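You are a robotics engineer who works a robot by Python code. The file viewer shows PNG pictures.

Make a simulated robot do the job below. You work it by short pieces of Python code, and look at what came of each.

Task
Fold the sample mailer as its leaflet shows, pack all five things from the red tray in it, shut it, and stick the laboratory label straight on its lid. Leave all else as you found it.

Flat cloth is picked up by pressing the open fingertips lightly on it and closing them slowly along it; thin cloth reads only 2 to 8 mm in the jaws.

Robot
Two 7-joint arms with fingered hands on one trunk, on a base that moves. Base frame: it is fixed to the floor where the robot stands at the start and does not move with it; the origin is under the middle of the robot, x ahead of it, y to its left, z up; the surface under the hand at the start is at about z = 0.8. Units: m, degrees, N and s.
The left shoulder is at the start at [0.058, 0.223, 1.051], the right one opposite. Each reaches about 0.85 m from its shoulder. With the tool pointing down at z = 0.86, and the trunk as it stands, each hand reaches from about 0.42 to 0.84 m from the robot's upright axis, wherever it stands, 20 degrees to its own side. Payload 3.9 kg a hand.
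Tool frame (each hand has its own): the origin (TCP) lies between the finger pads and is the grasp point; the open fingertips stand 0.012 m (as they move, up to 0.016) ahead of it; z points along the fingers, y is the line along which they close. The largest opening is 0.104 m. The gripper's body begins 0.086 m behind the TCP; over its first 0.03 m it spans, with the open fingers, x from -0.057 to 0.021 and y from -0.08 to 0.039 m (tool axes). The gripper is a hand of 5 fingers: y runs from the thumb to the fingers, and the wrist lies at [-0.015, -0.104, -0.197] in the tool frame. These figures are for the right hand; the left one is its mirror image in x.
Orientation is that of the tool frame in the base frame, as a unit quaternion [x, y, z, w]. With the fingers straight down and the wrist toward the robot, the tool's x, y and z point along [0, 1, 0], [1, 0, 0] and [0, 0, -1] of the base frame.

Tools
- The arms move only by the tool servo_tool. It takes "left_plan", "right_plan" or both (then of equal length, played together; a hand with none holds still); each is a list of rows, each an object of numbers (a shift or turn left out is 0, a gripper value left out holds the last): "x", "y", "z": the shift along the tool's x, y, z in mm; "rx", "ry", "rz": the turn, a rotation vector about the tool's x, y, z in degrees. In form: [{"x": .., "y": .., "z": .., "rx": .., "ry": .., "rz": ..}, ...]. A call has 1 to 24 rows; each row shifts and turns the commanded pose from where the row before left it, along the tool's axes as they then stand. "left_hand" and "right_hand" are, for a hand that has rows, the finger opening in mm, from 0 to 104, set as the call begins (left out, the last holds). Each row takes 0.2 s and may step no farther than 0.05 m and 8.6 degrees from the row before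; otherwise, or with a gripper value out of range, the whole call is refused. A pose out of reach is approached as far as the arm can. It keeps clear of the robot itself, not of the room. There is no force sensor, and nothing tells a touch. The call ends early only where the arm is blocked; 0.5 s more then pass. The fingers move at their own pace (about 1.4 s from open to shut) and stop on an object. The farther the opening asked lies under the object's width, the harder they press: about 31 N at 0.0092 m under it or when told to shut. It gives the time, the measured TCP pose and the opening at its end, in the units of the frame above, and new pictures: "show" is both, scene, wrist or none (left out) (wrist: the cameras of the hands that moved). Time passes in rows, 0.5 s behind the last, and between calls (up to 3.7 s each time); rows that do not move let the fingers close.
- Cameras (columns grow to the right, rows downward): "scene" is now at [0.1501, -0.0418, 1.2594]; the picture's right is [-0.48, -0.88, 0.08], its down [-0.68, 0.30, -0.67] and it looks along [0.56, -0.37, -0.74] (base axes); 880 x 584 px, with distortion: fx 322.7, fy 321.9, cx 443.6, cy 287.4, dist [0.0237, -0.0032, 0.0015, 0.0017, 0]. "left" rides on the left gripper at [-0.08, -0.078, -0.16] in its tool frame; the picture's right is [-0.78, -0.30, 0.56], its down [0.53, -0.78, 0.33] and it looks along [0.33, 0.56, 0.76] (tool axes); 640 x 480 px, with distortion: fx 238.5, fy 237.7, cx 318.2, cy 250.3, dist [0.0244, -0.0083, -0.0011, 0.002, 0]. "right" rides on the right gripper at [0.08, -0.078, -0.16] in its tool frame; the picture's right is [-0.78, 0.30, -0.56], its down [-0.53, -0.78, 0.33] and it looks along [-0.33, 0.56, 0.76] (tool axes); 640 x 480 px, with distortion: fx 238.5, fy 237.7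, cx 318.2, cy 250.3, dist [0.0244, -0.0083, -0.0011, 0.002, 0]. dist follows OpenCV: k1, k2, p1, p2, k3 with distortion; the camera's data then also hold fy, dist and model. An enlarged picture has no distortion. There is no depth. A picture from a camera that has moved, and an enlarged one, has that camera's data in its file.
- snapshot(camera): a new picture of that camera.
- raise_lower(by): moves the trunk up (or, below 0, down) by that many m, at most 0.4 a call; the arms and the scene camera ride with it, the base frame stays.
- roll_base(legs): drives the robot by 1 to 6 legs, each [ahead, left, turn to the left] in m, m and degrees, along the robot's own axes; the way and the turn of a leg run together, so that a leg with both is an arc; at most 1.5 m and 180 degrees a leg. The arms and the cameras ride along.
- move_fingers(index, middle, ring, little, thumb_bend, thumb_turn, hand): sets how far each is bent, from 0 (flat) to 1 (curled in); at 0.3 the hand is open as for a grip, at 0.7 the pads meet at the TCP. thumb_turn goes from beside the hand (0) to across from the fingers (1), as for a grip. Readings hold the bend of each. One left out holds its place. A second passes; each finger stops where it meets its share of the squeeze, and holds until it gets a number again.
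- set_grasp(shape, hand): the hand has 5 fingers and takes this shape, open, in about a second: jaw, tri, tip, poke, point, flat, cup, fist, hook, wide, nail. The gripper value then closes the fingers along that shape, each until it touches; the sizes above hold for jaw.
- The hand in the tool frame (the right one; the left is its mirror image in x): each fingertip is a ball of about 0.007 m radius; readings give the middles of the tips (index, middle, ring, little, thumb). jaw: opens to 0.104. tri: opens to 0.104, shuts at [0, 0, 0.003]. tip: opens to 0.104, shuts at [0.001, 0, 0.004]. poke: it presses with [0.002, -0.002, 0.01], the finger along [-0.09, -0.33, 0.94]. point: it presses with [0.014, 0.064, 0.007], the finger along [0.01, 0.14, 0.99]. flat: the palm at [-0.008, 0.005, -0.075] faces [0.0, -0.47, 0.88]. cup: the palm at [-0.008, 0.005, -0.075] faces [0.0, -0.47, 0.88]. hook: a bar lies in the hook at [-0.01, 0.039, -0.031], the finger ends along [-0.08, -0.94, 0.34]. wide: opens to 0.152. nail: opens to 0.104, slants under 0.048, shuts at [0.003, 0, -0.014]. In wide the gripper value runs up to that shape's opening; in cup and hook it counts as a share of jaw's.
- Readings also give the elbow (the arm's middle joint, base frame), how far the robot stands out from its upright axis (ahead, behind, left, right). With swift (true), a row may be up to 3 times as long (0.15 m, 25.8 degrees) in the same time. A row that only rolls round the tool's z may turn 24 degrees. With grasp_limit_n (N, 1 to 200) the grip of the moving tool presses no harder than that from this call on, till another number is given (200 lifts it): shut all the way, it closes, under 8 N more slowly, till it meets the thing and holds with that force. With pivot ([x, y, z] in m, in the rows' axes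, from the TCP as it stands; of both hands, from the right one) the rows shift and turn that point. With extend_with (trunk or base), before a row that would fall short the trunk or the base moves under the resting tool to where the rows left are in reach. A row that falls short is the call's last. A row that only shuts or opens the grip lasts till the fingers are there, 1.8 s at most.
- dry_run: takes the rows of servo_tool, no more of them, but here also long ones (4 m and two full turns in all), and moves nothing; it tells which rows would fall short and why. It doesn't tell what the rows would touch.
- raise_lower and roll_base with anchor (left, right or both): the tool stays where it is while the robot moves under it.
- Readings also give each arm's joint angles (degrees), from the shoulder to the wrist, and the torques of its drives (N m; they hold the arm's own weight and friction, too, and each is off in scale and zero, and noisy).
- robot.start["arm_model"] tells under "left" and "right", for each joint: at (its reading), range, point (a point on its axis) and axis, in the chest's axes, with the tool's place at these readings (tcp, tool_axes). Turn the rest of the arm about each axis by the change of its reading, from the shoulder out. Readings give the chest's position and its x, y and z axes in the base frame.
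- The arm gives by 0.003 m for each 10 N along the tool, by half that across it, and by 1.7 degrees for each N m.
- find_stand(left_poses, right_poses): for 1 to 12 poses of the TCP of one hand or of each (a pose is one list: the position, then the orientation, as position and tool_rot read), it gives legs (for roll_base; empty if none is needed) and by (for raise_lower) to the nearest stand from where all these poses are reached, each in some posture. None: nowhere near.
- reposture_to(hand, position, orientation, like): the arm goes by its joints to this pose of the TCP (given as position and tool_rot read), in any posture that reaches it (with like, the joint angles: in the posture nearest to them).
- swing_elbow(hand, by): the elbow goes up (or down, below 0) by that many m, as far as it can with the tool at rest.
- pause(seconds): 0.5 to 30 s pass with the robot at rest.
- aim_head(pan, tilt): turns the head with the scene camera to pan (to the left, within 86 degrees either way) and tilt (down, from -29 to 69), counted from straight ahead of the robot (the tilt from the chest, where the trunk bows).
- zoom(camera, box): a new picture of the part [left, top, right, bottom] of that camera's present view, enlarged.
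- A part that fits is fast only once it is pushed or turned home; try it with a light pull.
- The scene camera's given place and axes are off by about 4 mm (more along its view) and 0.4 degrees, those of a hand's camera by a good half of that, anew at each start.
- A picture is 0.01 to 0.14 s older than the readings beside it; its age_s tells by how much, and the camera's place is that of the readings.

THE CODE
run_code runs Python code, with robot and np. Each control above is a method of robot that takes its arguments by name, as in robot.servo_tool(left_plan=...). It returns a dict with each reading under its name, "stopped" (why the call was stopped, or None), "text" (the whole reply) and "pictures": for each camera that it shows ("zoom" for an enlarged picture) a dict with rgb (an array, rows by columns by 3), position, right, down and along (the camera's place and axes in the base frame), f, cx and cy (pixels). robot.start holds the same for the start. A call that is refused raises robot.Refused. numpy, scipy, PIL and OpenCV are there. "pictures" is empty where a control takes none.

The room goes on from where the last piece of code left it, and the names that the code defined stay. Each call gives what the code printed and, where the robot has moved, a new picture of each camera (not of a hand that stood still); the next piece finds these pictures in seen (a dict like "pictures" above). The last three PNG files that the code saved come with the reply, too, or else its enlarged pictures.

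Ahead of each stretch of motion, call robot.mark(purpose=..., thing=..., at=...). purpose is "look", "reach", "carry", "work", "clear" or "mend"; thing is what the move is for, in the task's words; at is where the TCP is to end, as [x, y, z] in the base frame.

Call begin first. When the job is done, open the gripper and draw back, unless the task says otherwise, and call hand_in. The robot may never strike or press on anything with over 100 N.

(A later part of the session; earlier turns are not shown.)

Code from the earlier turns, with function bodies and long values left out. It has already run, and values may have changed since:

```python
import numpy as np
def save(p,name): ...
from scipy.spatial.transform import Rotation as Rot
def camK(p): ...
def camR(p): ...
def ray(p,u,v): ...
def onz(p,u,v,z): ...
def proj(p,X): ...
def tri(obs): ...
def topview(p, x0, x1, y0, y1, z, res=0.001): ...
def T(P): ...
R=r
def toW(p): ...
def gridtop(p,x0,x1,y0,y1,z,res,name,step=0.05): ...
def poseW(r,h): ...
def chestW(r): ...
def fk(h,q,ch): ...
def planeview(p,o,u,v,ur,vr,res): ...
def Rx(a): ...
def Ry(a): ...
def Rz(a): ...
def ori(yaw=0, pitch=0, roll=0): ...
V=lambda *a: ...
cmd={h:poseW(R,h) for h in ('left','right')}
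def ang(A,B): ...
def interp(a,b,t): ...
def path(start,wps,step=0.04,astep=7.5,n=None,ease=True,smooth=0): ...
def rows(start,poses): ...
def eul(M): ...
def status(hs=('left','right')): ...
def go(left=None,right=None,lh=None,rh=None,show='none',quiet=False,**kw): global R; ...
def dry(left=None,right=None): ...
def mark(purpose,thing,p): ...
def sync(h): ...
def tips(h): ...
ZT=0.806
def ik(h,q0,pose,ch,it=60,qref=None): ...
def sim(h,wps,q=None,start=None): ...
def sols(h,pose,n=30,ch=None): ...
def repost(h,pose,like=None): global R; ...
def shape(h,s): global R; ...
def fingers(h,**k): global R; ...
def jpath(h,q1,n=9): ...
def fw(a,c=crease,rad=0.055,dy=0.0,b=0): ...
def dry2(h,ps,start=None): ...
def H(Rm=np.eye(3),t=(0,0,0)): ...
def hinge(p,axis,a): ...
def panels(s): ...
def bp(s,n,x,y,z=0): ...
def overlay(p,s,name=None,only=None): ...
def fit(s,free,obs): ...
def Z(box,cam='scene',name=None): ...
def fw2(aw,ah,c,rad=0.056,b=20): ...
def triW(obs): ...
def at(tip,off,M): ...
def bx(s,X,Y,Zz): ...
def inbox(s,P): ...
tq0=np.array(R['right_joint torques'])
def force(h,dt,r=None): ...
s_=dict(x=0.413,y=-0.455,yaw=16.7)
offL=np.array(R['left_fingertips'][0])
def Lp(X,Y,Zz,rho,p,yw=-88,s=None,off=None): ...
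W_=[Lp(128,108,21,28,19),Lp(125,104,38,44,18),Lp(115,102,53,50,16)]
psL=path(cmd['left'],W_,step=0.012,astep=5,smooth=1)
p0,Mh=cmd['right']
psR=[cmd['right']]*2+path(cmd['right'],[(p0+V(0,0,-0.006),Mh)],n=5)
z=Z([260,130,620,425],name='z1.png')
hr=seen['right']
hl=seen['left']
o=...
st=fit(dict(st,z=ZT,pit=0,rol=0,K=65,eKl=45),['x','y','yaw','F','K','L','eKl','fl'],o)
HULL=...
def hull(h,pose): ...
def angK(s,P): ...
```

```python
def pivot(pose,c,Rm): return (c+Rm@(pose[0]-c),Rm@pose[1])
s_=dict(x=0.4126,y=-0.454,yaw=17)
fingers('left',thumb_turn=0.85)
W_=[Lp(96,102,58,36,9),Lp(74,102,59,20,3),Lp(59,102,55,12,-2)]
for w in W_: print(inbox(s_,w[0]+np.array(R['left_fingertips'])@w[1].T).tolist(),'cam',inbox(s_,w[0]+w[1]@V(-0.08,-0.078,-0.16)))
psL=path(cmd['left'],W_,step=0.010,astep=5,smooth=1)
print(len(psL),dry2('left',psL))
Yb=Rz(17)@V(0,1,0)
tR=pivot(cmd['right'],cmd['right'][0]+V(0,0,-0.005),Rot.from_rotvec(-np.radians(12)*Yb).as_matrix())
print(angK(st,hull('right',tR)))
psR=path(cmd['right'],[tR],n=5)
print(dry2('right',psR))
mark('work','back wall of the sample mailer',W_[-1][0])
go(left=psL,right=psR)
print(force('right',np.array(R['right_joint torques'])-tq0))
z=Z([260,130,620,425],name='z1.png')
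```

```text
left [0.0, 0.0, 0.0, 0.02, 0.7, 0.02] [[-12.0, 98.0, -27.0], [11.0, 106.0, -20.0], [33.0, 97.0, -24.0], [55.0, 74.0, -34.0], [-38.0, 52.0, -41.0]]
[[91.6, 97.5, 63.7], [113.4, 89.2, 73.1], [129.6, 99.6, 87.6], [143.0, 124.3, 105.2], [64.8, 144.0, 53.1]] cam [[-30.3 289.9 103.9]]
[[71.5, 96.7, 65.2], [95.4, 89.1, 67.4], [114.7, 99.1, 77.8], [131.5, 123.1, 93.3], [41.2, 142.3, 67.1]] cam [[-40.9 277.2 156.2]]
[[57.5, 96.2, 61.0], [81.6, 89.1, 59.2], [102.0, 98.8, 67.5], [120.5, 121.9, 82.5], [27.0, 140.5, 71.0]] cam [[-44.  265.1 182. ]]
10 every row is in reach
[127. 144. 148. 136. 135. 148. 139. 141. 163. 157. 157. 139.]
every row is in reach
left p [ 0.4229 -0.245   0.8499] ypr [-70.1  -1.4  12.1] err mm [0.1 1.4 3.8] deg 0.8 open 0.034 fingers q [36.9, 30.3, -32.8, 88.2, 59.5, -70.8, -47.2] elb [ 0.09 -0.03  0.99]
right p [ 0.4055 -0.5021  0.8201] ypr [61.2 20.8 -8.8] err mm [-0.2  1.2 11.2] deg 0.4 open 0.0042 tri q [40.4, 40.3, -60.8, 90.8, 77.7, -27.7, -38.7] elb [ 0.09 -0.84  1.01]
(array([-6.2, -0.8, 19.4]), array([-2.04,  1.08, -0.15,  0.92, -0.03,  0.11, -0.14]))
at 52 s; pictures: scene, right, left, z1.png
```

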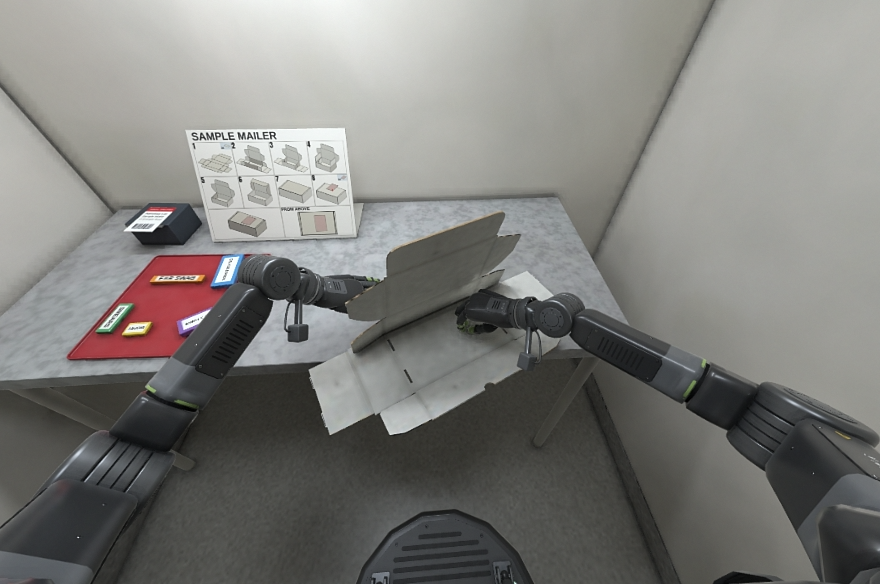

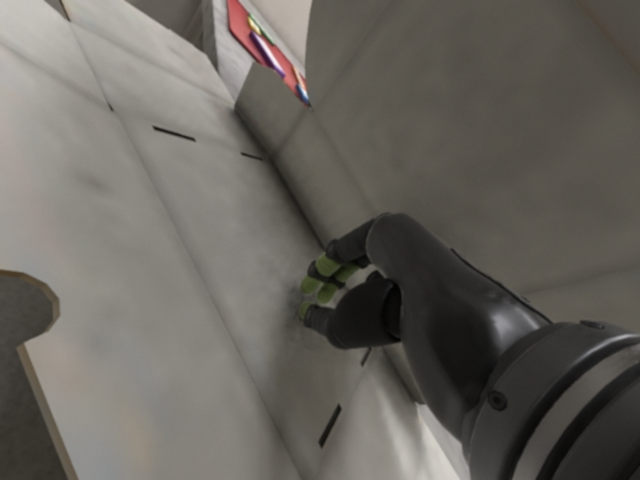

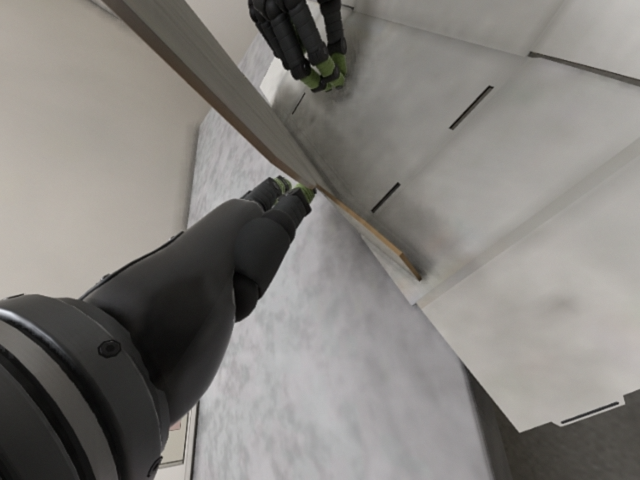

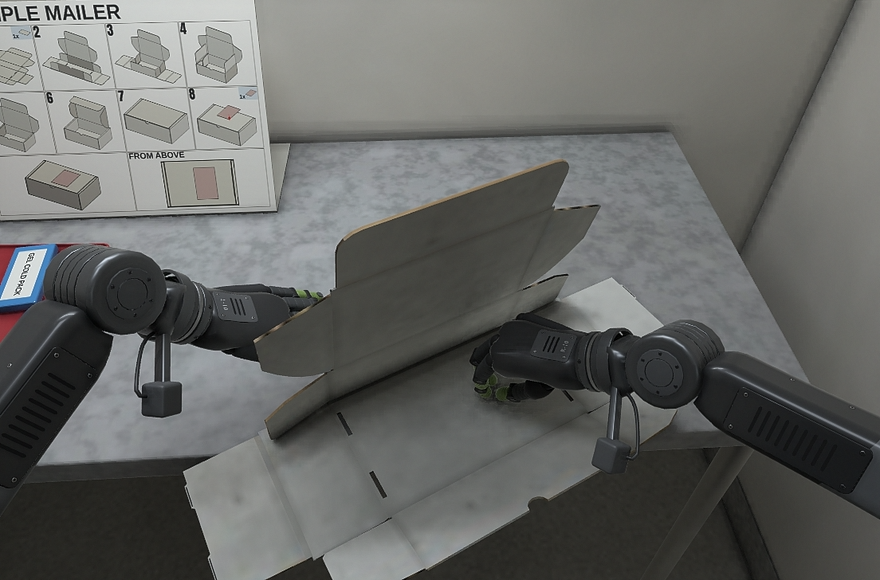

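```python
hr=seen['right'];hl=seen['left']
o=[(z,'base',43.3,121.8,345,424),(z,'base',-43.3,121.8,378,484.5),
(hr,'base',-43.3,121.8,174,134),(hr,'base',43.3,121.8,252,156.5),(hr,'base',-43.3,-121.8,330,425.5),
(hl,'base',43.3,121.8,385.5,197),(hl,'base',-43.3,121.8,471.5,107),(hl,'base',43.3,-121.8,298,104),
(z,'Il',75.7,294.7,183,472),(hl,'Il',75.7,294.7,520,432),(z,'Ir',75.7,-294.7,612,278),
(z,'eKl',88,200,271,438),(hr,'eKl',145,201.5,254,63),(z,'fl',292.7,188.7,254,341),(z,'fr',292.7,-188.7,598,206),(z,'L',322.5,117.5,331,293),(z,'L',322.5,-117.5,556,208),(z,'K',162.5,125,326,373),(z,'eKr',145,-201.5,568,275),(hr,'F',-152,0,58,297),(z,'F',-152,0,534,497),(hl,'eKl',88,200,421,279)]
st=fit(dict(st,K=110,eKl=20,fl=0,Ol=0,Or=0),['x','y','z','pit','rol','yaw','F','K','L','eKl','fl','Ol','Or'],o)
print(inbox(st,tips('left')),inbox(st,tips('right')),R['left_bend'])
print(bp(st,'eKl',88,200),bp(st,'base',82,127),bp(st,'base',82,-127),bp(st,'base',-82,127),bp(st,'base',-82,-127))
```

```text
{'x': 0.3919, 'y': -0.4595, 'z': 0.8041, 'yaw': 26.9, 'pit': 0.4, 'F': 26.0, 'K': 102.5, 'L': 3.6, 'Ol': 1.7, 'Or': 4.2, 'rol': 0.9, 'eKl': 11.7, 'fl': 0.2} res [-0.8  5.3  0.4  5.6 -2.3 -2.8 -2.  -1.7  2.1  1.8 -1.3 -0.1 -4.4  0.1
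  0.3  1.8 -2.8  2.4 -3.9 -1.8 -1.  -0.2  0.4  4.5  1.6 -4.9 -1.1  0.5
  0.8  0.4 -0.4  0.5 -2.8  1.1 -1.   1.1 -2.3  2.9  1.   0.6 -0.6  2.5
 -5.5 -2.1]
[[ 96.2  81.2  65. ]
 [118.8  70.4  63.2]
 [140.5  76.8  71.6]
 [161.3  95.6  87.5]
 [ 78.  125.3  76.1]] [[ -4.  -31.7  12.4]
 [  6.  -46.1  14.5]
 [-19.5 -72.8  67.2]
 [-16.6 -83.   74. ]
 [-13.8 -49.3   7.9]] [0.0, 0.0, 0.0, 0.0, 0.7, 0.04]
[ 0.36144462 -0.25249615  0.80883041] [ 0.40758592 -0.30915064  0.80552232] [ 0.52246532 -0.53565187  0.80153276] [ 0.26133468 -0.38334813  0.80666724] [ 0.37621408 -0.60984936  0.80267768]
at 52 s; pictures: none, as the robot has not moved
```

```python
s_=dict(x=0.392,y=-0.4595,yaw=26.9)
offL=np.array(R['left_fingertips'][0])
w=Lp(146,80,98,8,0,yw=-97)
psL=path(cmd['left'],[w],step=0.015,astep=5)
print(dry2('left',psL))
mark('mend','back wall of the sample mailer',w[0])
go(left=psL)
fingers('left',thumb_bend=0.35,thumb_turn=0.9)
z=Z([260,130,620,425],name='z1.png')
hr=robot.snapshot(camera='right')['pictures']['right'];save(hr,'z2.png')
```

```text
every row is in reach
left p [ 0.4645 -0.2256  0.884 ] ypr [-70.1  -0.8   8. ] err mm [-2.2 -1.5  3. ] deg 0.2 open 0.038 fingers q [47.0, 27.8, -31.6, 74.6, 65.9, -76.5, -53.0] elb [ 0.13 -0.05  1.02]
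left [0.0, 0.0, 0.0, 0.0, 0.33, 0.22] [[-12.0, 98.0, -27.0], [11.0, 106.0, -20.0], [33.0, 97.0, -24.0], [54.0, 76.0, -35.0], [-99.0, -11.0, -57.0]]
at 56 s; pictures: scene, left, z1.png, z2.png
```

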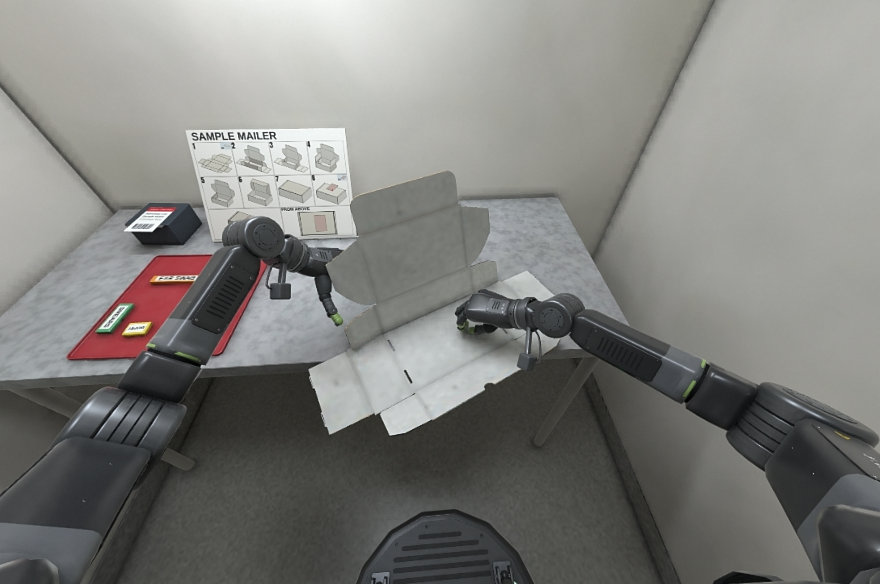

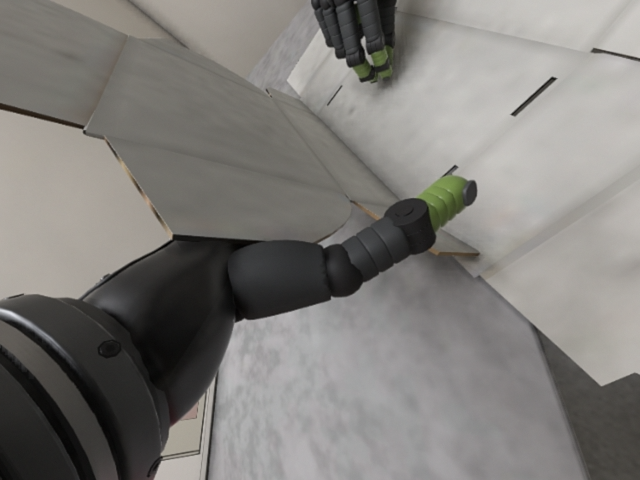

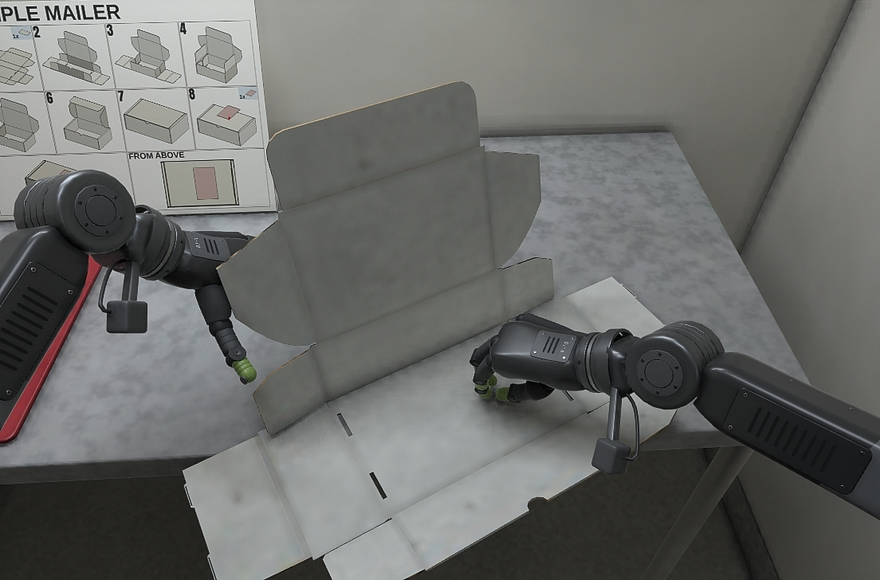

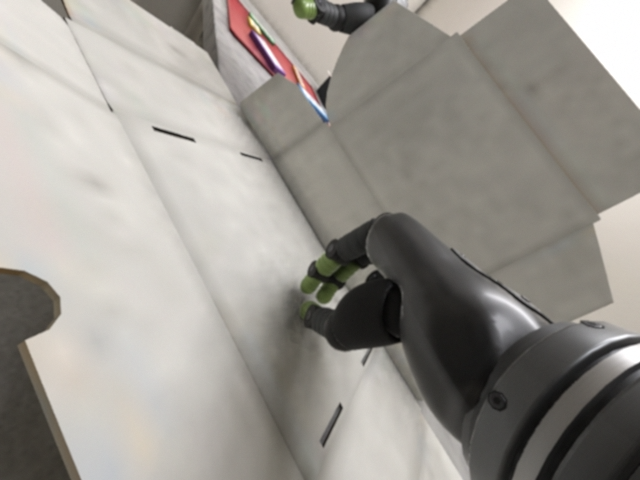

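```python
sn=robot.snapshot(camera='left');print(sn.keys(),sn['text']);hl=sn['pictures']['left'];save(hl,'z1.png')
o=[(z,'eKl',88,200,271,434),(z,'eKl',145,201.5,252,396),(hr,'eKl',145,201.5,275,74),(z,'fl',292.7,188.7,218,269),(z,'fr',292.7,-188.7,540,155),(z,'L',322.5,117.5,278,211),(z,'L',322.5,-117.5,484,146),(z,'K',162.5,125,310,346),(z,'eKr',145,-201.5,552,259),(hr,'L',322.5,117.5,458,33),(hr,'L',322.5,-117.5,600,218),(hr,'K',162.5,125,326,123)]
st=fit(dict(st,K=80),['K','L','eKl','fl'],o)
print(inbox(st,tips('left')))
```

```text
dict_keys(['stopped', 'text', 'taken', 'pictures']) taken
{'x': 0.3919, 'y': -0.4595, 'z': 0.8041, 'yaw': 26.9, 'pit': 0.4, 'F': 26.0, 'K': 69.9, 'L': 4.9, 'Ol': 1.7, 'Or': 4.2, 'rol': 0.9, 'eKl': 11.0, 'fl': 10.6} res [-2.7  1.6 -1.1 -1.4  4.4 -4.2 -0.   0.  -5.7  1.2 -1.3  2.  -3.4  1.8
 -0.9  1.9 -3.5  4.1  1.6 -4.  -0.5  1.8 -0.1 -2.6]
[[145.9  80.7 100.8]
 [168.4  69.9  97.5]
 [190.6  76.3 104.3]
 [212.5  95.2 118.7]
 [ 68.9 199.5 119.8]]
at 56 s; pictures: z1.png
```

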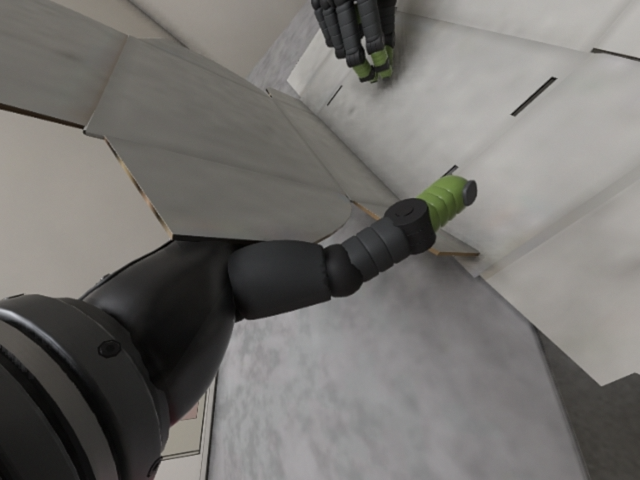

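```python
print(angK(st,hull('right',poseW(R,'right'))))
def lean(M,a): return M@Ry(a)   # about tool y
for yw,ln,X in ((65,20,-25),(60,25,-25),(55,25,-22)):
    Mr=lean(ori(26.9+yw,0),ln)
    pr=(bx(s_,X,-38,12),Mr)
    tp=pr[0]+np.array([[0.009,0.047,0.004],[-0.009,0.047,0.004],[0,-0.047,0.003]])@Mr.T
    print(yw,ln,angK(st,hull('right',pr)),inbox(s_,tp).tolist(),np.round(tp[:,0],3),inbox(s_,hull('right',pr))[[9,10]].tolist())
    print(dry2('right',[pr]))
```

```text
[122. 136. 138. 128. 133. 145. 137. 140. 159. 155. 154. 140.]
65 20 [108. 131. 149. 136. 104. 125. 108. 105. 145. 128. 130.  99.] [[-14.0, 8.7, 11.3], [1.3, 1.6, 5.2], [-45.8, -80.2, 9.2]] [0.376 0.392 0.387] [[-15.7, -152.7, 124.3], [-76.5, -100.0, 189.7]]
every row is in reach
60 25 [106. 128. 149. 138. 105. 124. 107. 107. 146. 130. 128. 100.] [[-10.0, 7.6, 12.2], [4.1, -0.5, 4.6], [-49.6, -78.1, 9.3]] [0.38  0.396 0.383] [[-17.5, -157.8, 118.9], [-68.2, -103.1, 190.8]]
every row is in reach
55 25 [105. 126. 147. 136. 106. 124. 108. 110. 147. 132. 129. 104.] [[-3.1, 6.1, 12.2], [10.3, -3.2, 4.6], [-50.0, -75.8, 9.3]] [0.386 0.403 0.382] [[-24.9, -158.0, 118.9], [-70.7, -99.1, 190.8]]
every row is in reach
at 56 s; pictures: scene
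```

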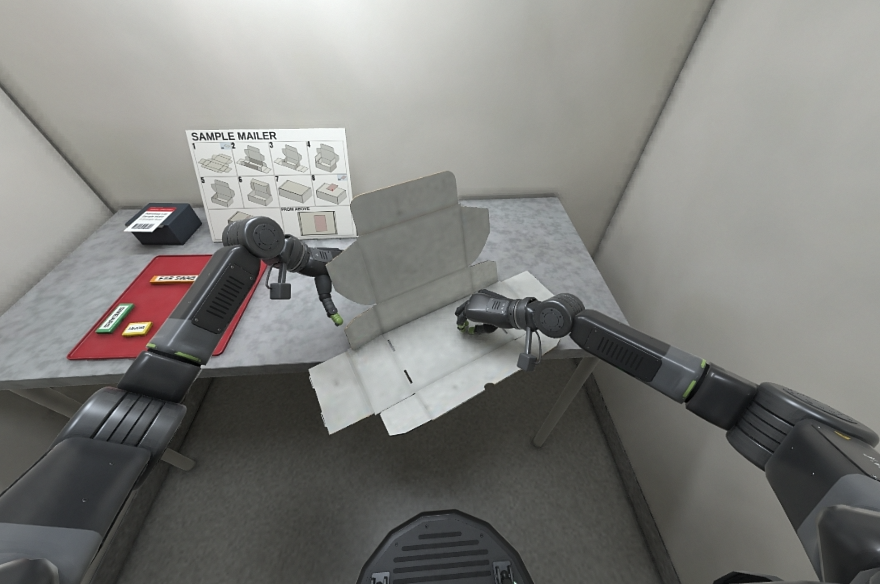

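```python
for yw,ln,X in ((75,-22,-20),(65,-22,-20),(55,-20,-20)):
    Mr=lean(ori(26.9+yw,0),ln)
    pr=(bx(s_,X,-38,12),Mr)
    tp=pr[0]+np.array([[0.009,0.047,0.004],[-0.009,0.047,0.004],[0,-0.047,0.003]])@Mr.T
    print(yw,ln,angK(st,hull('right',pr)),inbox(s_,tp).tolist(),np.round(tp[:,0],3),inbox(s_,hull('right',pr))[[9,10]].tolist())
    print(dry2('right',[pr]))
def LK(K,r,Y,rho,p,yw=-92):
    a=np.radians(K);return Lp(82.5+r*np.cos(a)+9*np.sin(a),Y,r*np.sin(a)-9*np.cos(a),rho,p,yw)
for K in (80,100,115,127):
    w=LK(K,88,70,0,0)
    hl_=hull('left',w)
    b=inbox(s_,hl_);a=np.radians(K)
    print(K,inbox(s_,w[0]+w[1]@offL),'ahead of plane',np.round(-(b[:,0]-82.5)*np.sin(a)+b[:,2]*np.cos(a)),'Y',b[:,1].round())
    print(dry2('left',[w]))
```

```text
75 -22 [126. 150. 153. 134. 124. 146. 132. 125. 152. 140. 153. 121.] [[-14.4, 9.2, 4.9], [1.7, 4.9, 11.7], [-31.1, -83.7, 9.2]] [0.375 0.391 0.402] [[-77.7, -126.1, 133.5], [-169.7, -78.6, 130.4]]
every row is in reach
65 -22 [124. 149. 151. 133. 125. 146. 132. 127. 153. 143. 153. 124.] [[-6.3, 7.5, 4.9], [8.8, 0.4, 11.7], [-38.8, -81.1, 9.2]] [0.383 0.4   0.394] [[-92.1, -114.7, 133.5], [-174.5, -52.0, 130.4]]
every row is in reach
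55 -20 [122. 146. 149. 131. 125. 144. 131. 128. 153. 144. 152. 126.] [[1.2, 4.6, 5.2], [15.0, -5.1, 11.3], [-46.1, -77.1, 9.2]] [0.391 0.408 0.386] [[-100.8, -103.5, 134.6], [-171.1, -27.4, 135.0]]
every row is in reach
80 [[106.6  70.   85.1]] ahead of plane [-62.   6. -31. -64. -65.  16. -14. -63. -19. -25.  75. -72.] Y [131. 128. 125. 131. 186. 189. 202. 236. 213. 267. 248. 269.]
every row is in reach
100 [[76.1 70.  88.2]] ahead of plane [ -82.  -12.  -34.  -70.  -99.  -18.  -66. -108.  -32.  -59.   29. -131.] Y [131. 128. 125. 131. 186. 189. 202. 236. 213. 267. 248. 269.]
every row is in reach
115 [[53.5 70.  83.6]] ahead of plane [ -92.  -26.  -34.  -70. -118.  -43. -100. -134.  -41.  -81.   -9. -166.] Y [131. 128. 125. 131. 186. 189. 202. 236. 213. 267. 248. 269.]
every row is in reach
127 [[36.7 70.  75.7]] ahead of plane [ -95.  -36.  -33.  -67. -127.  -62. -123. -148.  -46.  -95.  -40. -186.] Y [131. 128. 125. 131. 186. 189. 202. 236. 213. 267. 248. 269.]
every row is in reach
at 56 s; pictures: scene
```

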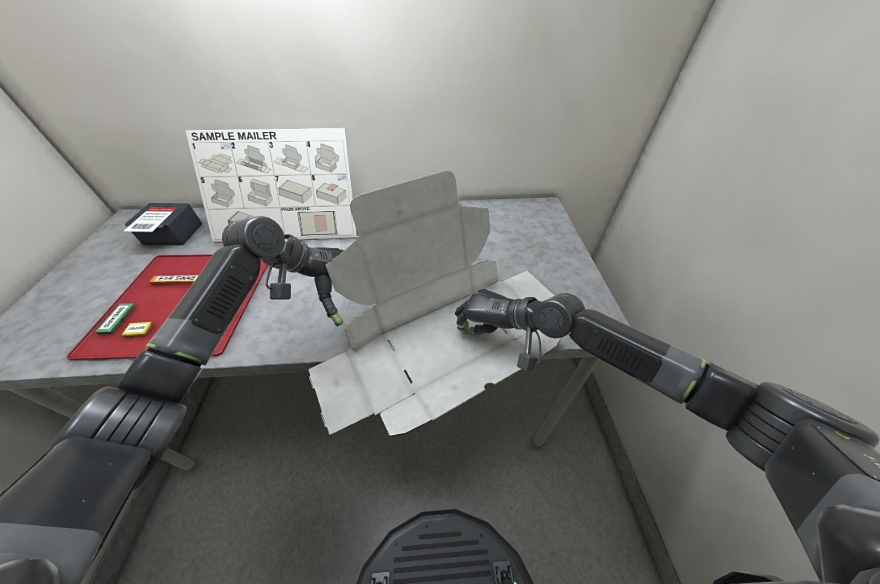

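```python
fingers('left',thumb_turn=1.0)
print(R['text'][:600])
```

```text
left [0.0, 0.0, 0.0, 0.0, 0.4, 0.29] [[-12.0, 98.0, -27.0], [11.0, 106.0, -20.0], [33.0, 97.0, -24.0], [54.0, 76.0, -35.0], [-86.0, -31.0, -34.0]]
clock: 57.1
left_position: [0.3724, -0.3589, 0.8834]
left_tool_rot: [0.997, 0.015, 0.071, -0.007]
left_opening: 0.1336
left_shape: fingers
left_bend: [0.0, 0.0, 0.0, 0.0, 0.4, 0.29]
left_fingertips: [[-0.0118, 0.0982, -0.0266], [0.0111, 0.1063, -0.0201], [0.0331, 0.0972, -0.0237], [0.0544, 0.0757, -0.0349], [-0.0863, -0.0308, -0.0341]]
left_joint angles: [46.9, 27.7, -31.6, 74.3, 66.0, -76.2, -53.4]
left_joint torques: [16.07, 2.96, 4.69, 5.56, 0.66, 0.58, 0.14]
left_elbow: [0.1115, -0.0901, 1.0172]
right_position: [0.2264, -0.6036, 0.8182]
right_tool_rot: [0.379, 0.905, 0.135, 0.141]
right_op
at 57 s; pictures: scene
```

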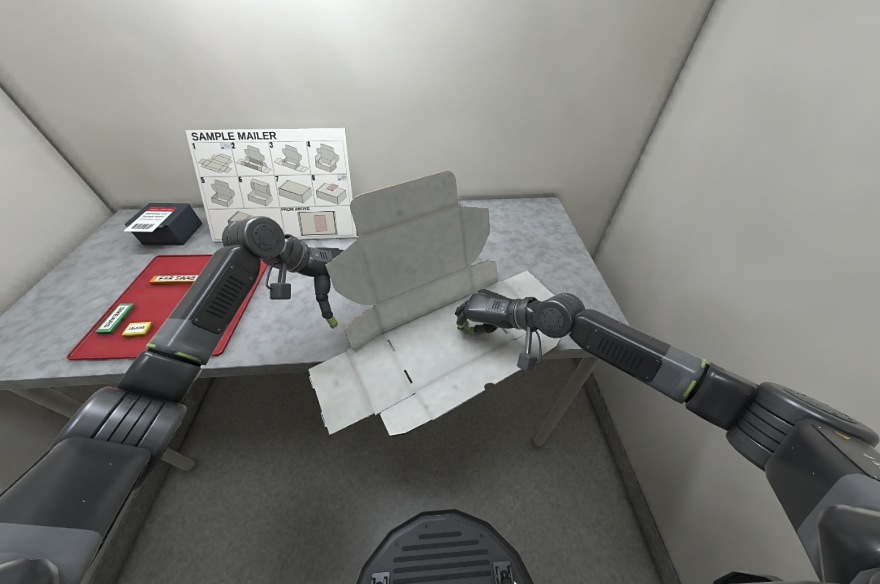

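```python
W_=[LK(K,86,78,0,2) for K in (76,88,100,110,118,124)]
psL=path(cmd['left'],W_,step=0.011,astep=5,smooth=1)
Yb=Rz(26.9)@V(0,1,0)
tR=pivot(cmd['right'],cmd['right'][0]+V(0,0,0.003),Rot.from_rotvec(-np.radians(11)*Yb).as_matrix())
print(angK(st,hull('right',(tR[0]+V(0,0,0.01),tR[1]))))
psR=path(cmd['right'],[tR],n=5)
print(len(psL),dry2('left',psL),dry2('right',psR))
mark('work','back wall of the sample mailer',W_[-1][0])
go(left=psL,right=psR)
print(force('right',np.array(R['right_joint torques'])-tq0),R['left_bend'],R['left_fingertips'])
z=Z([260,130,620,425],name='z1.png')
```

```text
[127. 141. 139. 130. 139. 151. 144. 147. 163. 161. 162. 147.]
13 every row is in reach every row is in reach
left p [ 0.364  -0.2795  0.8535] ypr [-64.4   2.7   0.2] err mm [ 0.2 -1.7  1.2] deg 1.0 open 0.1368 fingers q [31.0, 30.9, -30.1, 96.7, 63.3, -73.9, -33.7] elb [ 0.07 -0.03  0.97]
right p [ 0.4041 -0.5031  0.8199] ypr [ 59.1  30.3 -14.8] err mm [-2.1 -0.1 11. ] deg 0.6 open 0.0051 tri q [33.3, 41.2, -57.2, 91.3, 90.6, -17.0, -60.1] elb [ 0.06 -0.84  1.  ]
(array([-2.3,  0.4, 16.8]), array([-2.52,  0.87, -0.53,  1.1 , -0.13,  0.18, -0.07])) [0.0, 0.0, 0.0, 0.0, 0.4, 0.27] [[-0.0078, 0.0985, -0.0275], [0.0111, 0.1063, -0.0201], [0.0331, 0.0972, -0.0237], [0.0544, 0.0757, -0.0349], [-0.0885, -0.0295, -0.0364]]
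at 60 s; pictures: scene, right, left, z1.png
```

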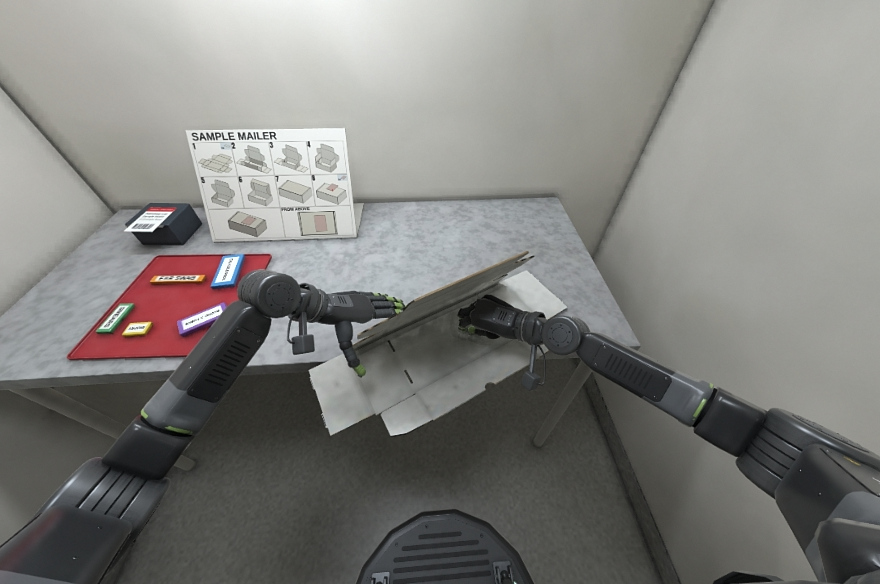

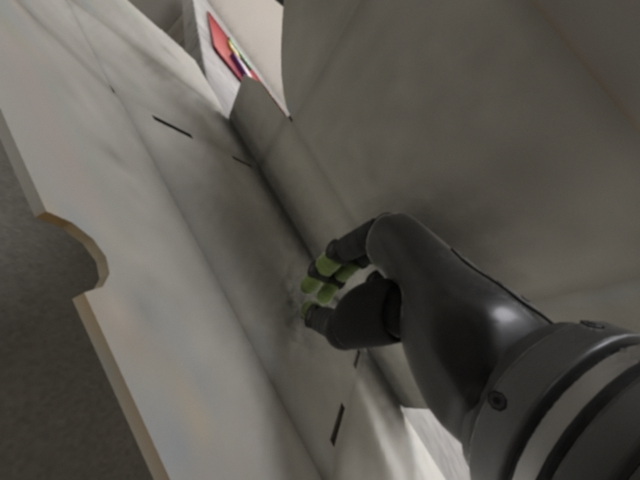

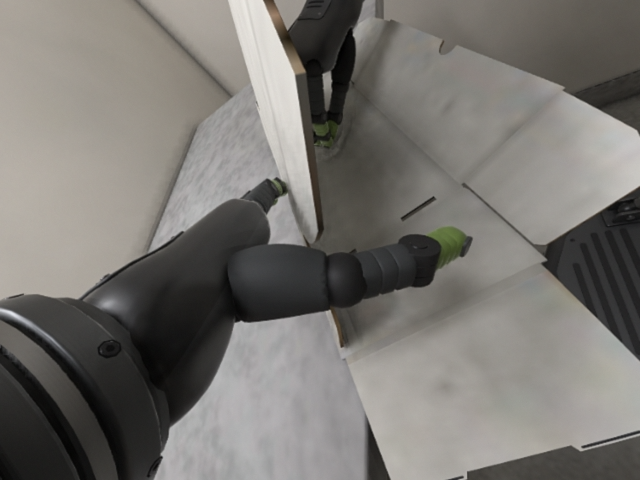

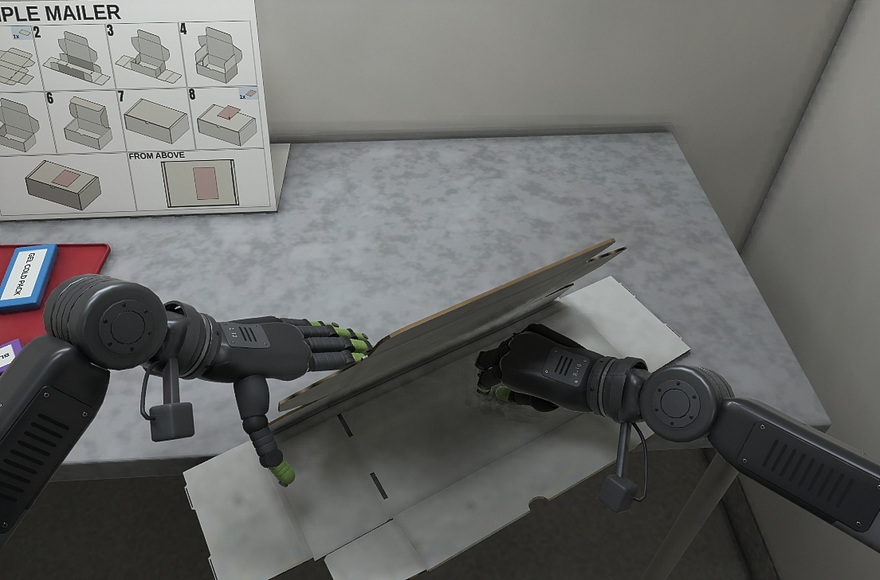

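```python
hr=seen['right'];hl=seen['left']
o=[(hr,'K',162.5,125,288,117),(hr,'eKl',145,201.5,245,77),(z,'fl',292.7,188.7,279,405),(z,'fr',292.7,-188.7,626,248),(z,'T',394,-107,613,240),(hl,'L',165,117.5,310,243),(hl,'fl',292.7,188.7,300,68),(z,'eKr',145,-201.5,574,287)]
st=fit(dict(st,K=120,L=0,fl=0,eKl=4),['K','L','eKl','fl'],o)
overlay(hr,st,'z1.png');overlay(hl,st,'z2.png')
```

```text
{'x': 0.3919, 'y': -0.4595, 'z': 0.8041, 'yaw': 26.9, 'pit': 0.4, 'F': 26.0, 'K': 115.9, 'L': 6.5, 'Ol': 1.7, 'Or': 4.2, 'rol': 0.9, 'eKl': 3.4, 'fl': 4.5} res [  5.3  -3.4   2.4  -7.8   2.7  -0.    1.    1.    5.7  -0.3 -15.8 -19.9
  -4.3 -18.3  -2.3   0.1]
at 60 s; pictures: z1.png, z2.png
```

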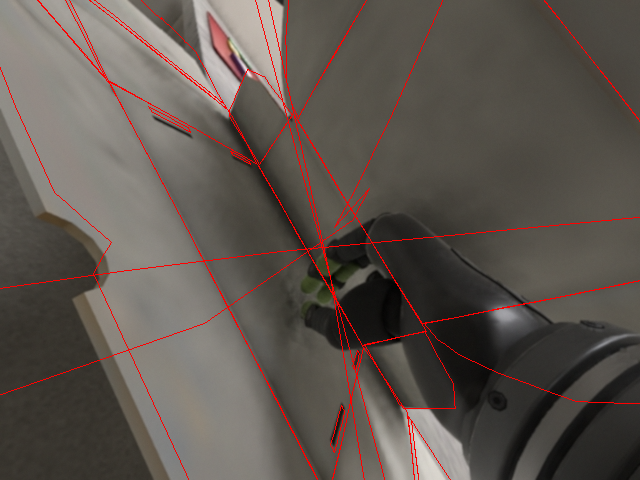

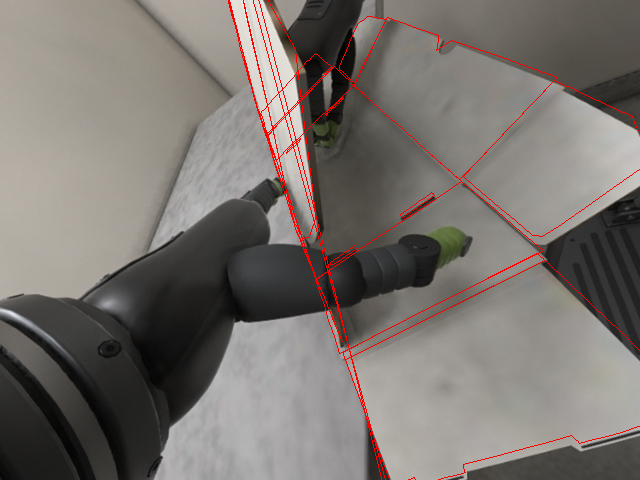

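```python
psL=path(cmd['left'],[LK(128,85,78,0,2),LK(133,84,78,0,2)],step=0.005,ease=False)
go(left=psL)
z=Z([260,130,620,425]);hr=robot.snapshot(camera='right')['pictures']['right'];save(hr,'z1.png');save(z,'z2.png')
zk,hk=z,hr
W_=[LK(110,86,84,0,2),LK(84,88,110,0,2),LK(78,88,160,0,0)]
psL=path(cmd['left'],W_,step=0.018,astep=5,smooth=1)
mark('clear','back wall of the sample mailer',W_[-1][0])
go(left=psL)
z=Z([260,130,620,425],name='z3.png');hr=robot.snapshot(camera='right')['pictures']['right']
```

```text
left p [ 0.3559 -0.2823  0.8466] ypr [-64.5   2.6   0.1] err mm [1.1 0.1 3. ] deg 0.9 open 0.1367 fingers q [29.4, 31.0, -30.4, 98.2, 62.6, -73.0, -33.2] elb [ 0.06 -0.03  0.97]
left p [ 0.3863 -0.1736  0.866 ] ypr [-64.9   0.2  -0. ] err mm [-0.4 -0.4  2.4] deg 0.3 open 0.1344 fingers q [34.1, 38.5, -25.0, 87.5, 73.4, -78.3, -46.4] elb [0.07 0.   1.  ]
at 63 s; pictures: scene, left, z1.png, z2.png, z3.png
```

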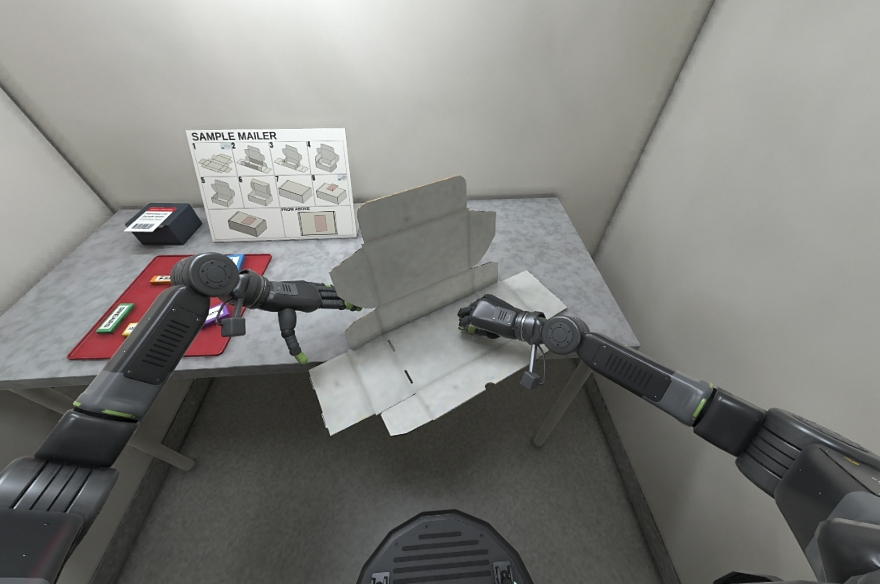

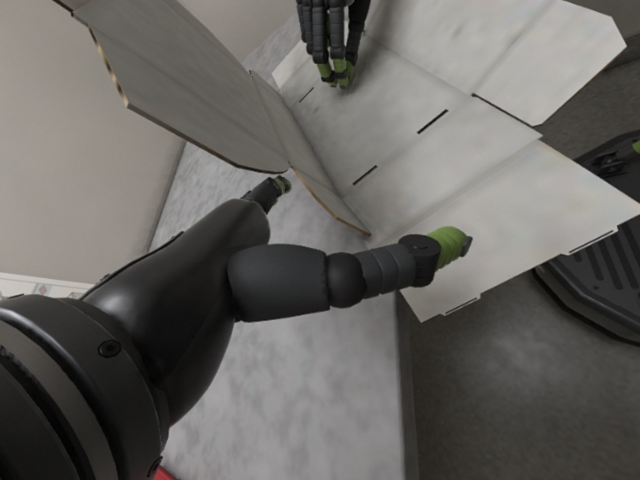

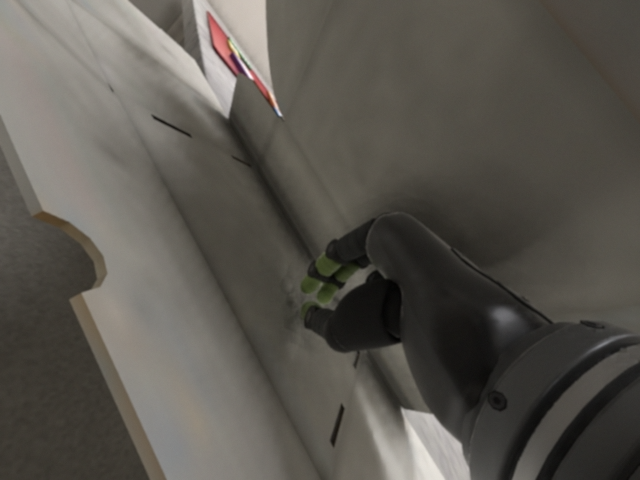

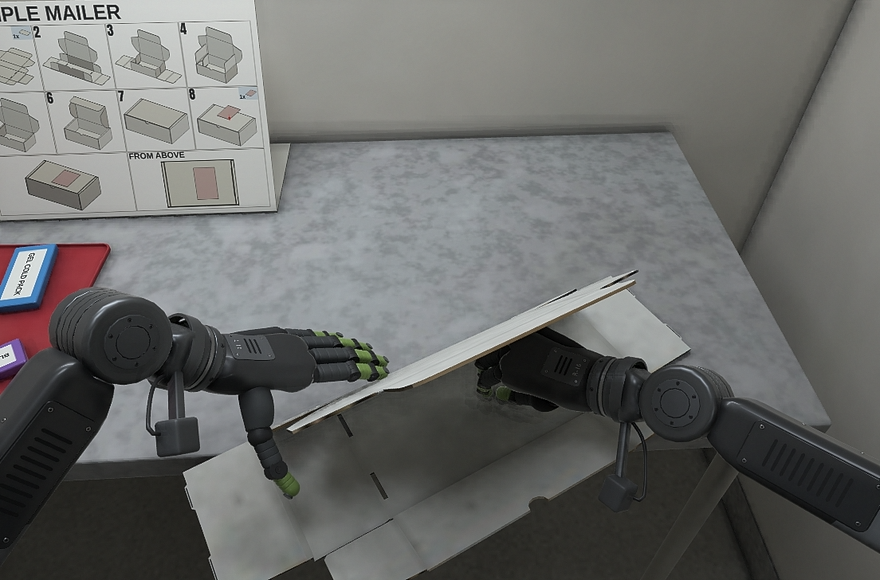

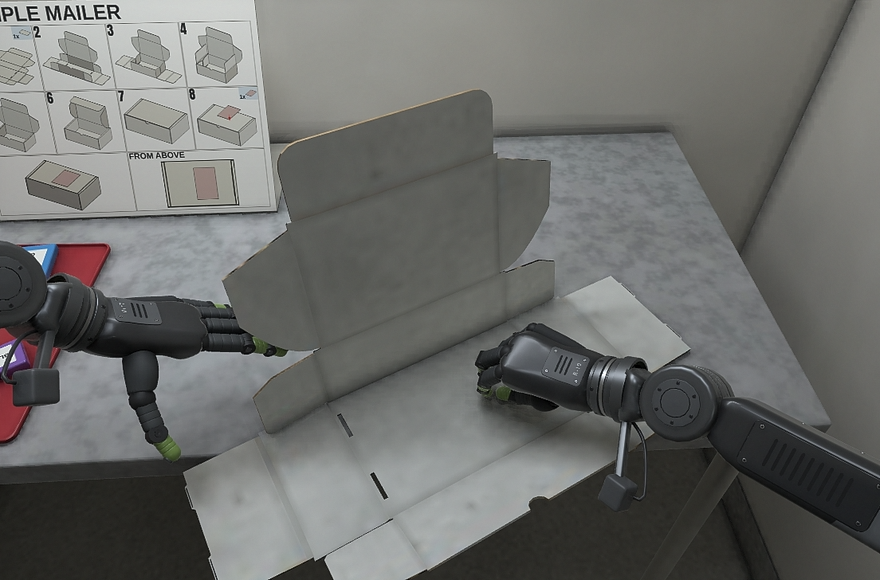

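```python
hl=seen['left'];save(hr,'z1.png')
o=[(z,'eKl',88,200,270,433),(z,'eKl',145,201.5,253,398),(z,'fl',292.7,188.7,223,280),(z,'fr',292.7,-188.7,550,162),(z,'L',322.5,117.5,287,222),(z,'L',322.5,-117.5,497,153),(z,'K',162.5,125,313,351),(z,'eKr',145,-201.5,554,261),(z,'K',162.5,-125,503,272),(hl,'K',162.5,125,291,167)]
st=fit(dict(st,K=85),['K','L','eKl','fl'],o)
o=[(hk,'K',162.5,125,281,117),(hk,'eKl',145,201.5,241,75),(zk,'fl',292.7,188.7,291,430),(zk,'fr',292.7,-188.7,638,271),(zk,'T',394,-107,634,283)]
fit(dict(st,K=120),['K','L','eKl'],o)
overlay(hl,st,'z2.png')
```

```text
{'x': 0.3919, 'y': -0.4595, 'z': 0.8041, 'yaw': 26.9, 'pit': 0.4, 'F': 26.0, 'K': 78.2, 'L': 3.3, 'Ol': 1.7, 'Or': 4.2, 'rol': 0.9, 'eKl': 7.7, 'fl': 6.7} res [-2.4  2.2 -0.8  0.3  0.4 -0.4 -1.6  0.4 -0.3  1.6 -1.2  2.1 -0.2  1.7
 -1.1  4.7  0.2  2.5 -4.2 -0.2]
{'x': 0.3919, 'y': -0.4595, 'z': 0.8041, 'yaw': 26.9, 'pit': 0.4, 'F': 26.0, 'K': 123.6, 'L': 4.9, 'Ol': 1.7, 'Or': 4.2, 'rol': 0.9, 'eKl': 2.3, 'fl': 6.7} res [ 5.  -5.   1.1 -7.4  4.3  5.5 -0.1 -0.7  3.7 -5.5]
at 63 s; pictures: z1.png, z2.png
```

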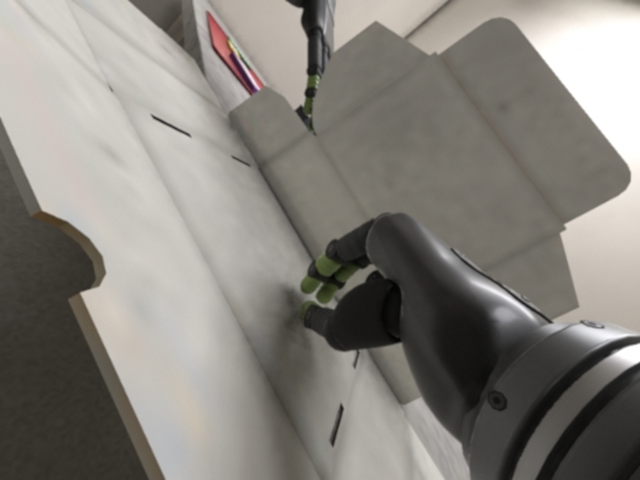

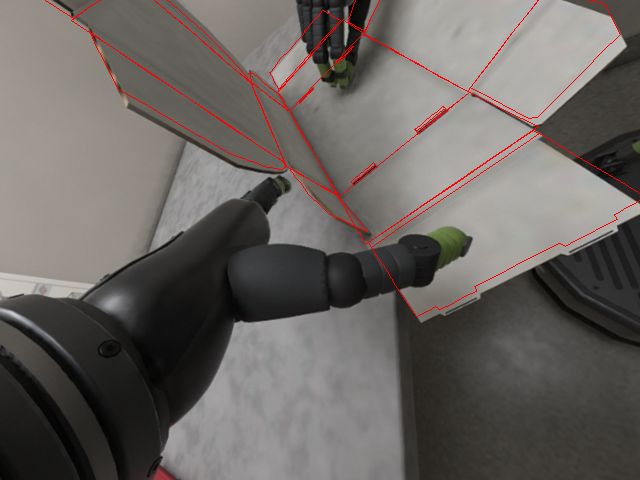

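```python
def ob(yaw,p=0,roll=0,s=None): return Rz((s or s_)['yaw'])@ori(yaw,p,roll)
offF=V(0,0.0585,0.004)
def Fpush(th,p,Y=-35,yw=-3,sdep=18):
    a=np.radians(th);u=V(-np.cos(a),0,np.sin(a));no=V(-np.sin(a),0,-np.cos(a))
    sl=np.radians(82-p);d=V(np.cos(sl),0,-np.sin(sl));n=V(np.sin(sl),0,np.cos(sl))
    if th<180-(82-p): t=V(-82.5,0,0)+80*u+sdep*d-9.5*n
    else: t=V(-82.5,0,0)+(80-sdep)*u+9.5*no
    return at(bx(s_,t[0],Y,t[2]),offF,ob(yw,p))
preF=Fpush(26,22);preF=(preF[0]+Rz(26.9)@V(-0.012,0,0),preF[1])
WR=[(cmd['right'][0]+V(-0.01,-0.01,0.07),cmd['right'][1]),(preF[0]+V(0.0,0,0.075),preF[1]),preF]
print(dry2('right',WR+[Fpush(t,p) for t,p in ((26,22),(60,20),(90,18),(130,15))]))
sim('right',WR+[Fpush(t,p) for t,p in ((26,22),(60,20),(90,18),(130,15))])
Mlh=ob(-90,0)
WL=[(bx(s_,45,262,105),ob(-90,0)),(bx(s_,15,150,110),Mlh),(bx(s_,15,22,50),Mlh),(bx(s_,15,22,4),Mlh)]
print(dry2('left',WL));sim('left',WL)
```

```text
every row is in reach
[ 0.396 -0.513  0.879] [ 59.5  29.9 -14.5] q [ 38  48 -58 101  79 -20 -41] err 0 0 elb [ 0.06 -0.87  1.03] wr [ 0.29 -0.67  1.  ]
[ 0.209 -0.588  0.878] [23.9 22.   0. ] q [-25  44 -13 142   9 -44  25] err 0 0 elb [-0.17 -0.86  0.99] wr [ 0.06 -0.67  1.02]
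[ 0.209 -0.588  0.803] [23.9 22.   0. ] q [-27  39 -17 130   4 -32  23] err 0 0 elb [-0.19 -0.84  0.97] wr [ 0.06 -0.67  0.95]
[ 0.22  -0.583  0.803] [23.9 22.   0. ] q [-24  38 -19 129   4 -33  22] err 0 0 elb [-0.18 -0.84  0.96] wr [ 0.07 -0.67  0.95]
[ 0.247 -0.569  0.839] [23.9 20.   0. ] q [-13  38 -22 132   9 -46  22] err 0 0 elb [-0.13 -0.84  0.95] wr [ 0.1  -0.65  0.99]
[ 0.282 -0.551  0.851] [23.9 18.   0. ] q [ -2  35 -26 129  13 -55  21] err 0 0 elb [-0.09 -0.82  0.94] wr [ 0.14 -0.63  1.01]
[ 0.311 -0.537  0.848] [23.9 15.   0. ] q [  6  31 -29 124  15 -60  20] err 0 0 elb [-0.05 -0.8   0.93] wr [ 0.18 -0.61  1.01]
every row is in reach
[ 0.314 -0.205  0.911] [-63.1  -0.    0. ] q [ 27  45 -22 110  73 -80 -29] err 0 0 elb [0.03 0.03 1.  ] wr [ 0.28 -0.11  1.11]
[ 0.338 -0.319  0.916] [-63.1  -0.    0. ] q [ 37  30 -35 107  60 -82 -17] err 0 0 elb [ 0.1  -0.04  0.99] wr [ 0.3  -0.22  1.11]
[ 0.395 -0.433  0.856] [-63.1  -0.    0. ] q [ 44  12 -45  83  50 -72 -20] err 0 0 elb [ 0.14 -0.14  0.98] wr [ 0.36 -0.33  1.05]
[ 0.395 -0.433  0.81 ] [-63.1  -0.    0. ] q [ 41  11 -46  78  49 -66 -24] err 0 0 elb [ 0.13 -0.14  0.97] wr [ 0.36 -0.33  1.01]
at 63 s; pictures: scene
```

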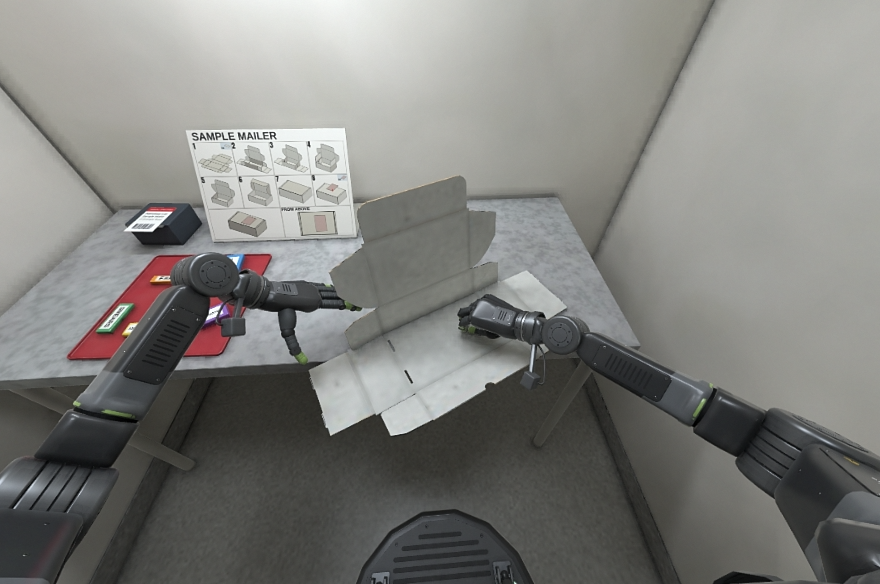

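```python
mark('reach','floor panel of the sample mailer',WL[-1][0])
shape('left','tri')
up=(cmd['right'][0]+V(-0.005,-0.01,0.06),cmd['right'][1])
go(left=path(cmd['left'],[(bx(s_,85,266,90),ob(-90,0))],n=3),right=path(cmd['right'],[up],n=3),lh=72,quiet=True)
WR=[(cmd['right'][0]+V(-0.05,-0.02,0.035),interp(cmd['right'],preF,0.3)[1]),(preF[0]+V(0.005,0,0.085),preF[1]),preF]
psR=path(cmd['right'],WR,step=0.03,smooth=2)
psL=path(cmd['left'],[WL[0],WL[1],(bx(s_,15,40,70),Mlh),(bx(s_,15,22,25),Mlh)],n=len(psR),smooth=2)
tqL=None
go(left=psL,right=psR,rh=104)
tqL=np.array(R['left_joint torques'])
go(left=path(cmd['left'],[(bx(s_,15,22,4),Mlh)],step=0.008,ease=False))
print(force('left',np.array(R['left_joint torques'])-tqL),R['left_fingertips'],inbox(s_,tips('left')),inbox(s_,tips('right')))
z=Z([260,130,620,425],name='z1.png')
```

```text
left [0.29, 0.28, 0.93, 0.92, 0.34, 0.92] [[-9.0, 60.0, 2.0], [9.0, 62.0, 4.0], [24.0, -7.0, -52.0], [38.0, -8.0, -56.0], [-6.0, -60.0, 2.0]]
left p [ 0.3961 -0.4355  0.8348] ypr [-63.    0.1   0.1] err mm [ 0.6 -2.4  3.8] deg 0.2 open 0.0729 tri q [41.2, 10.6, -43.8, 81.4, 48.0, -69.9, -22.0] elb [ 0.13 -0.14  0.97]
right p [ 0.2103 -0.5876  0.8039] ypr [23.9 21.9  0.2] err mm [1.2 0.7 1.4] deg 0.3 open 0.103 tri q [-27.2, 38.9, -17.0, 130.4, 3.8, -31.8, 22.8] elb [-0.19 -0.84  0.98]
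left p [ 0.3957 -0.4348  0.8157] ypr [-63.    0.1   0.1] err mm [ 0.3 -1.7  5.7] deg 0.2 open 0.0729 tri q [39.9, 10.4, -44.3, 79.5, 47.7, -67.4, -23.7] elb [ 0.13 -0.15  0.97]
(array([-0.4,  0.4,  1. ]), array([-0.56, -0.51, -0.09,  0.54, -0.1 , -0.02,  0.04])) [[-0.0092, 0.0428, 0.0041], [0.0091, 0.0428, 0.004], [0.0255, -0.0066, -0.0554], [0.0359, -0.0079, -0.0623], [-0.0007, -0.0437, 0.003]] [[  5.4 -22.5   5.7]
 [ 23.7 -22.5   5.8]
 [ 39.9  27.1  65.1]
 [ 50.3  28.4  72. ]
 [ 13.7  64.    6.6]] [[-166.8  -26.4   15.4]
 [-164.2  -44.2   16.1]
 [-248.5  -55.2   47.7]
 [-252.5  -65.9   52.8]
 [-273.1  -28.4  -25.3]]
at 70 s; pictures: scene, right, left, z1.png
```

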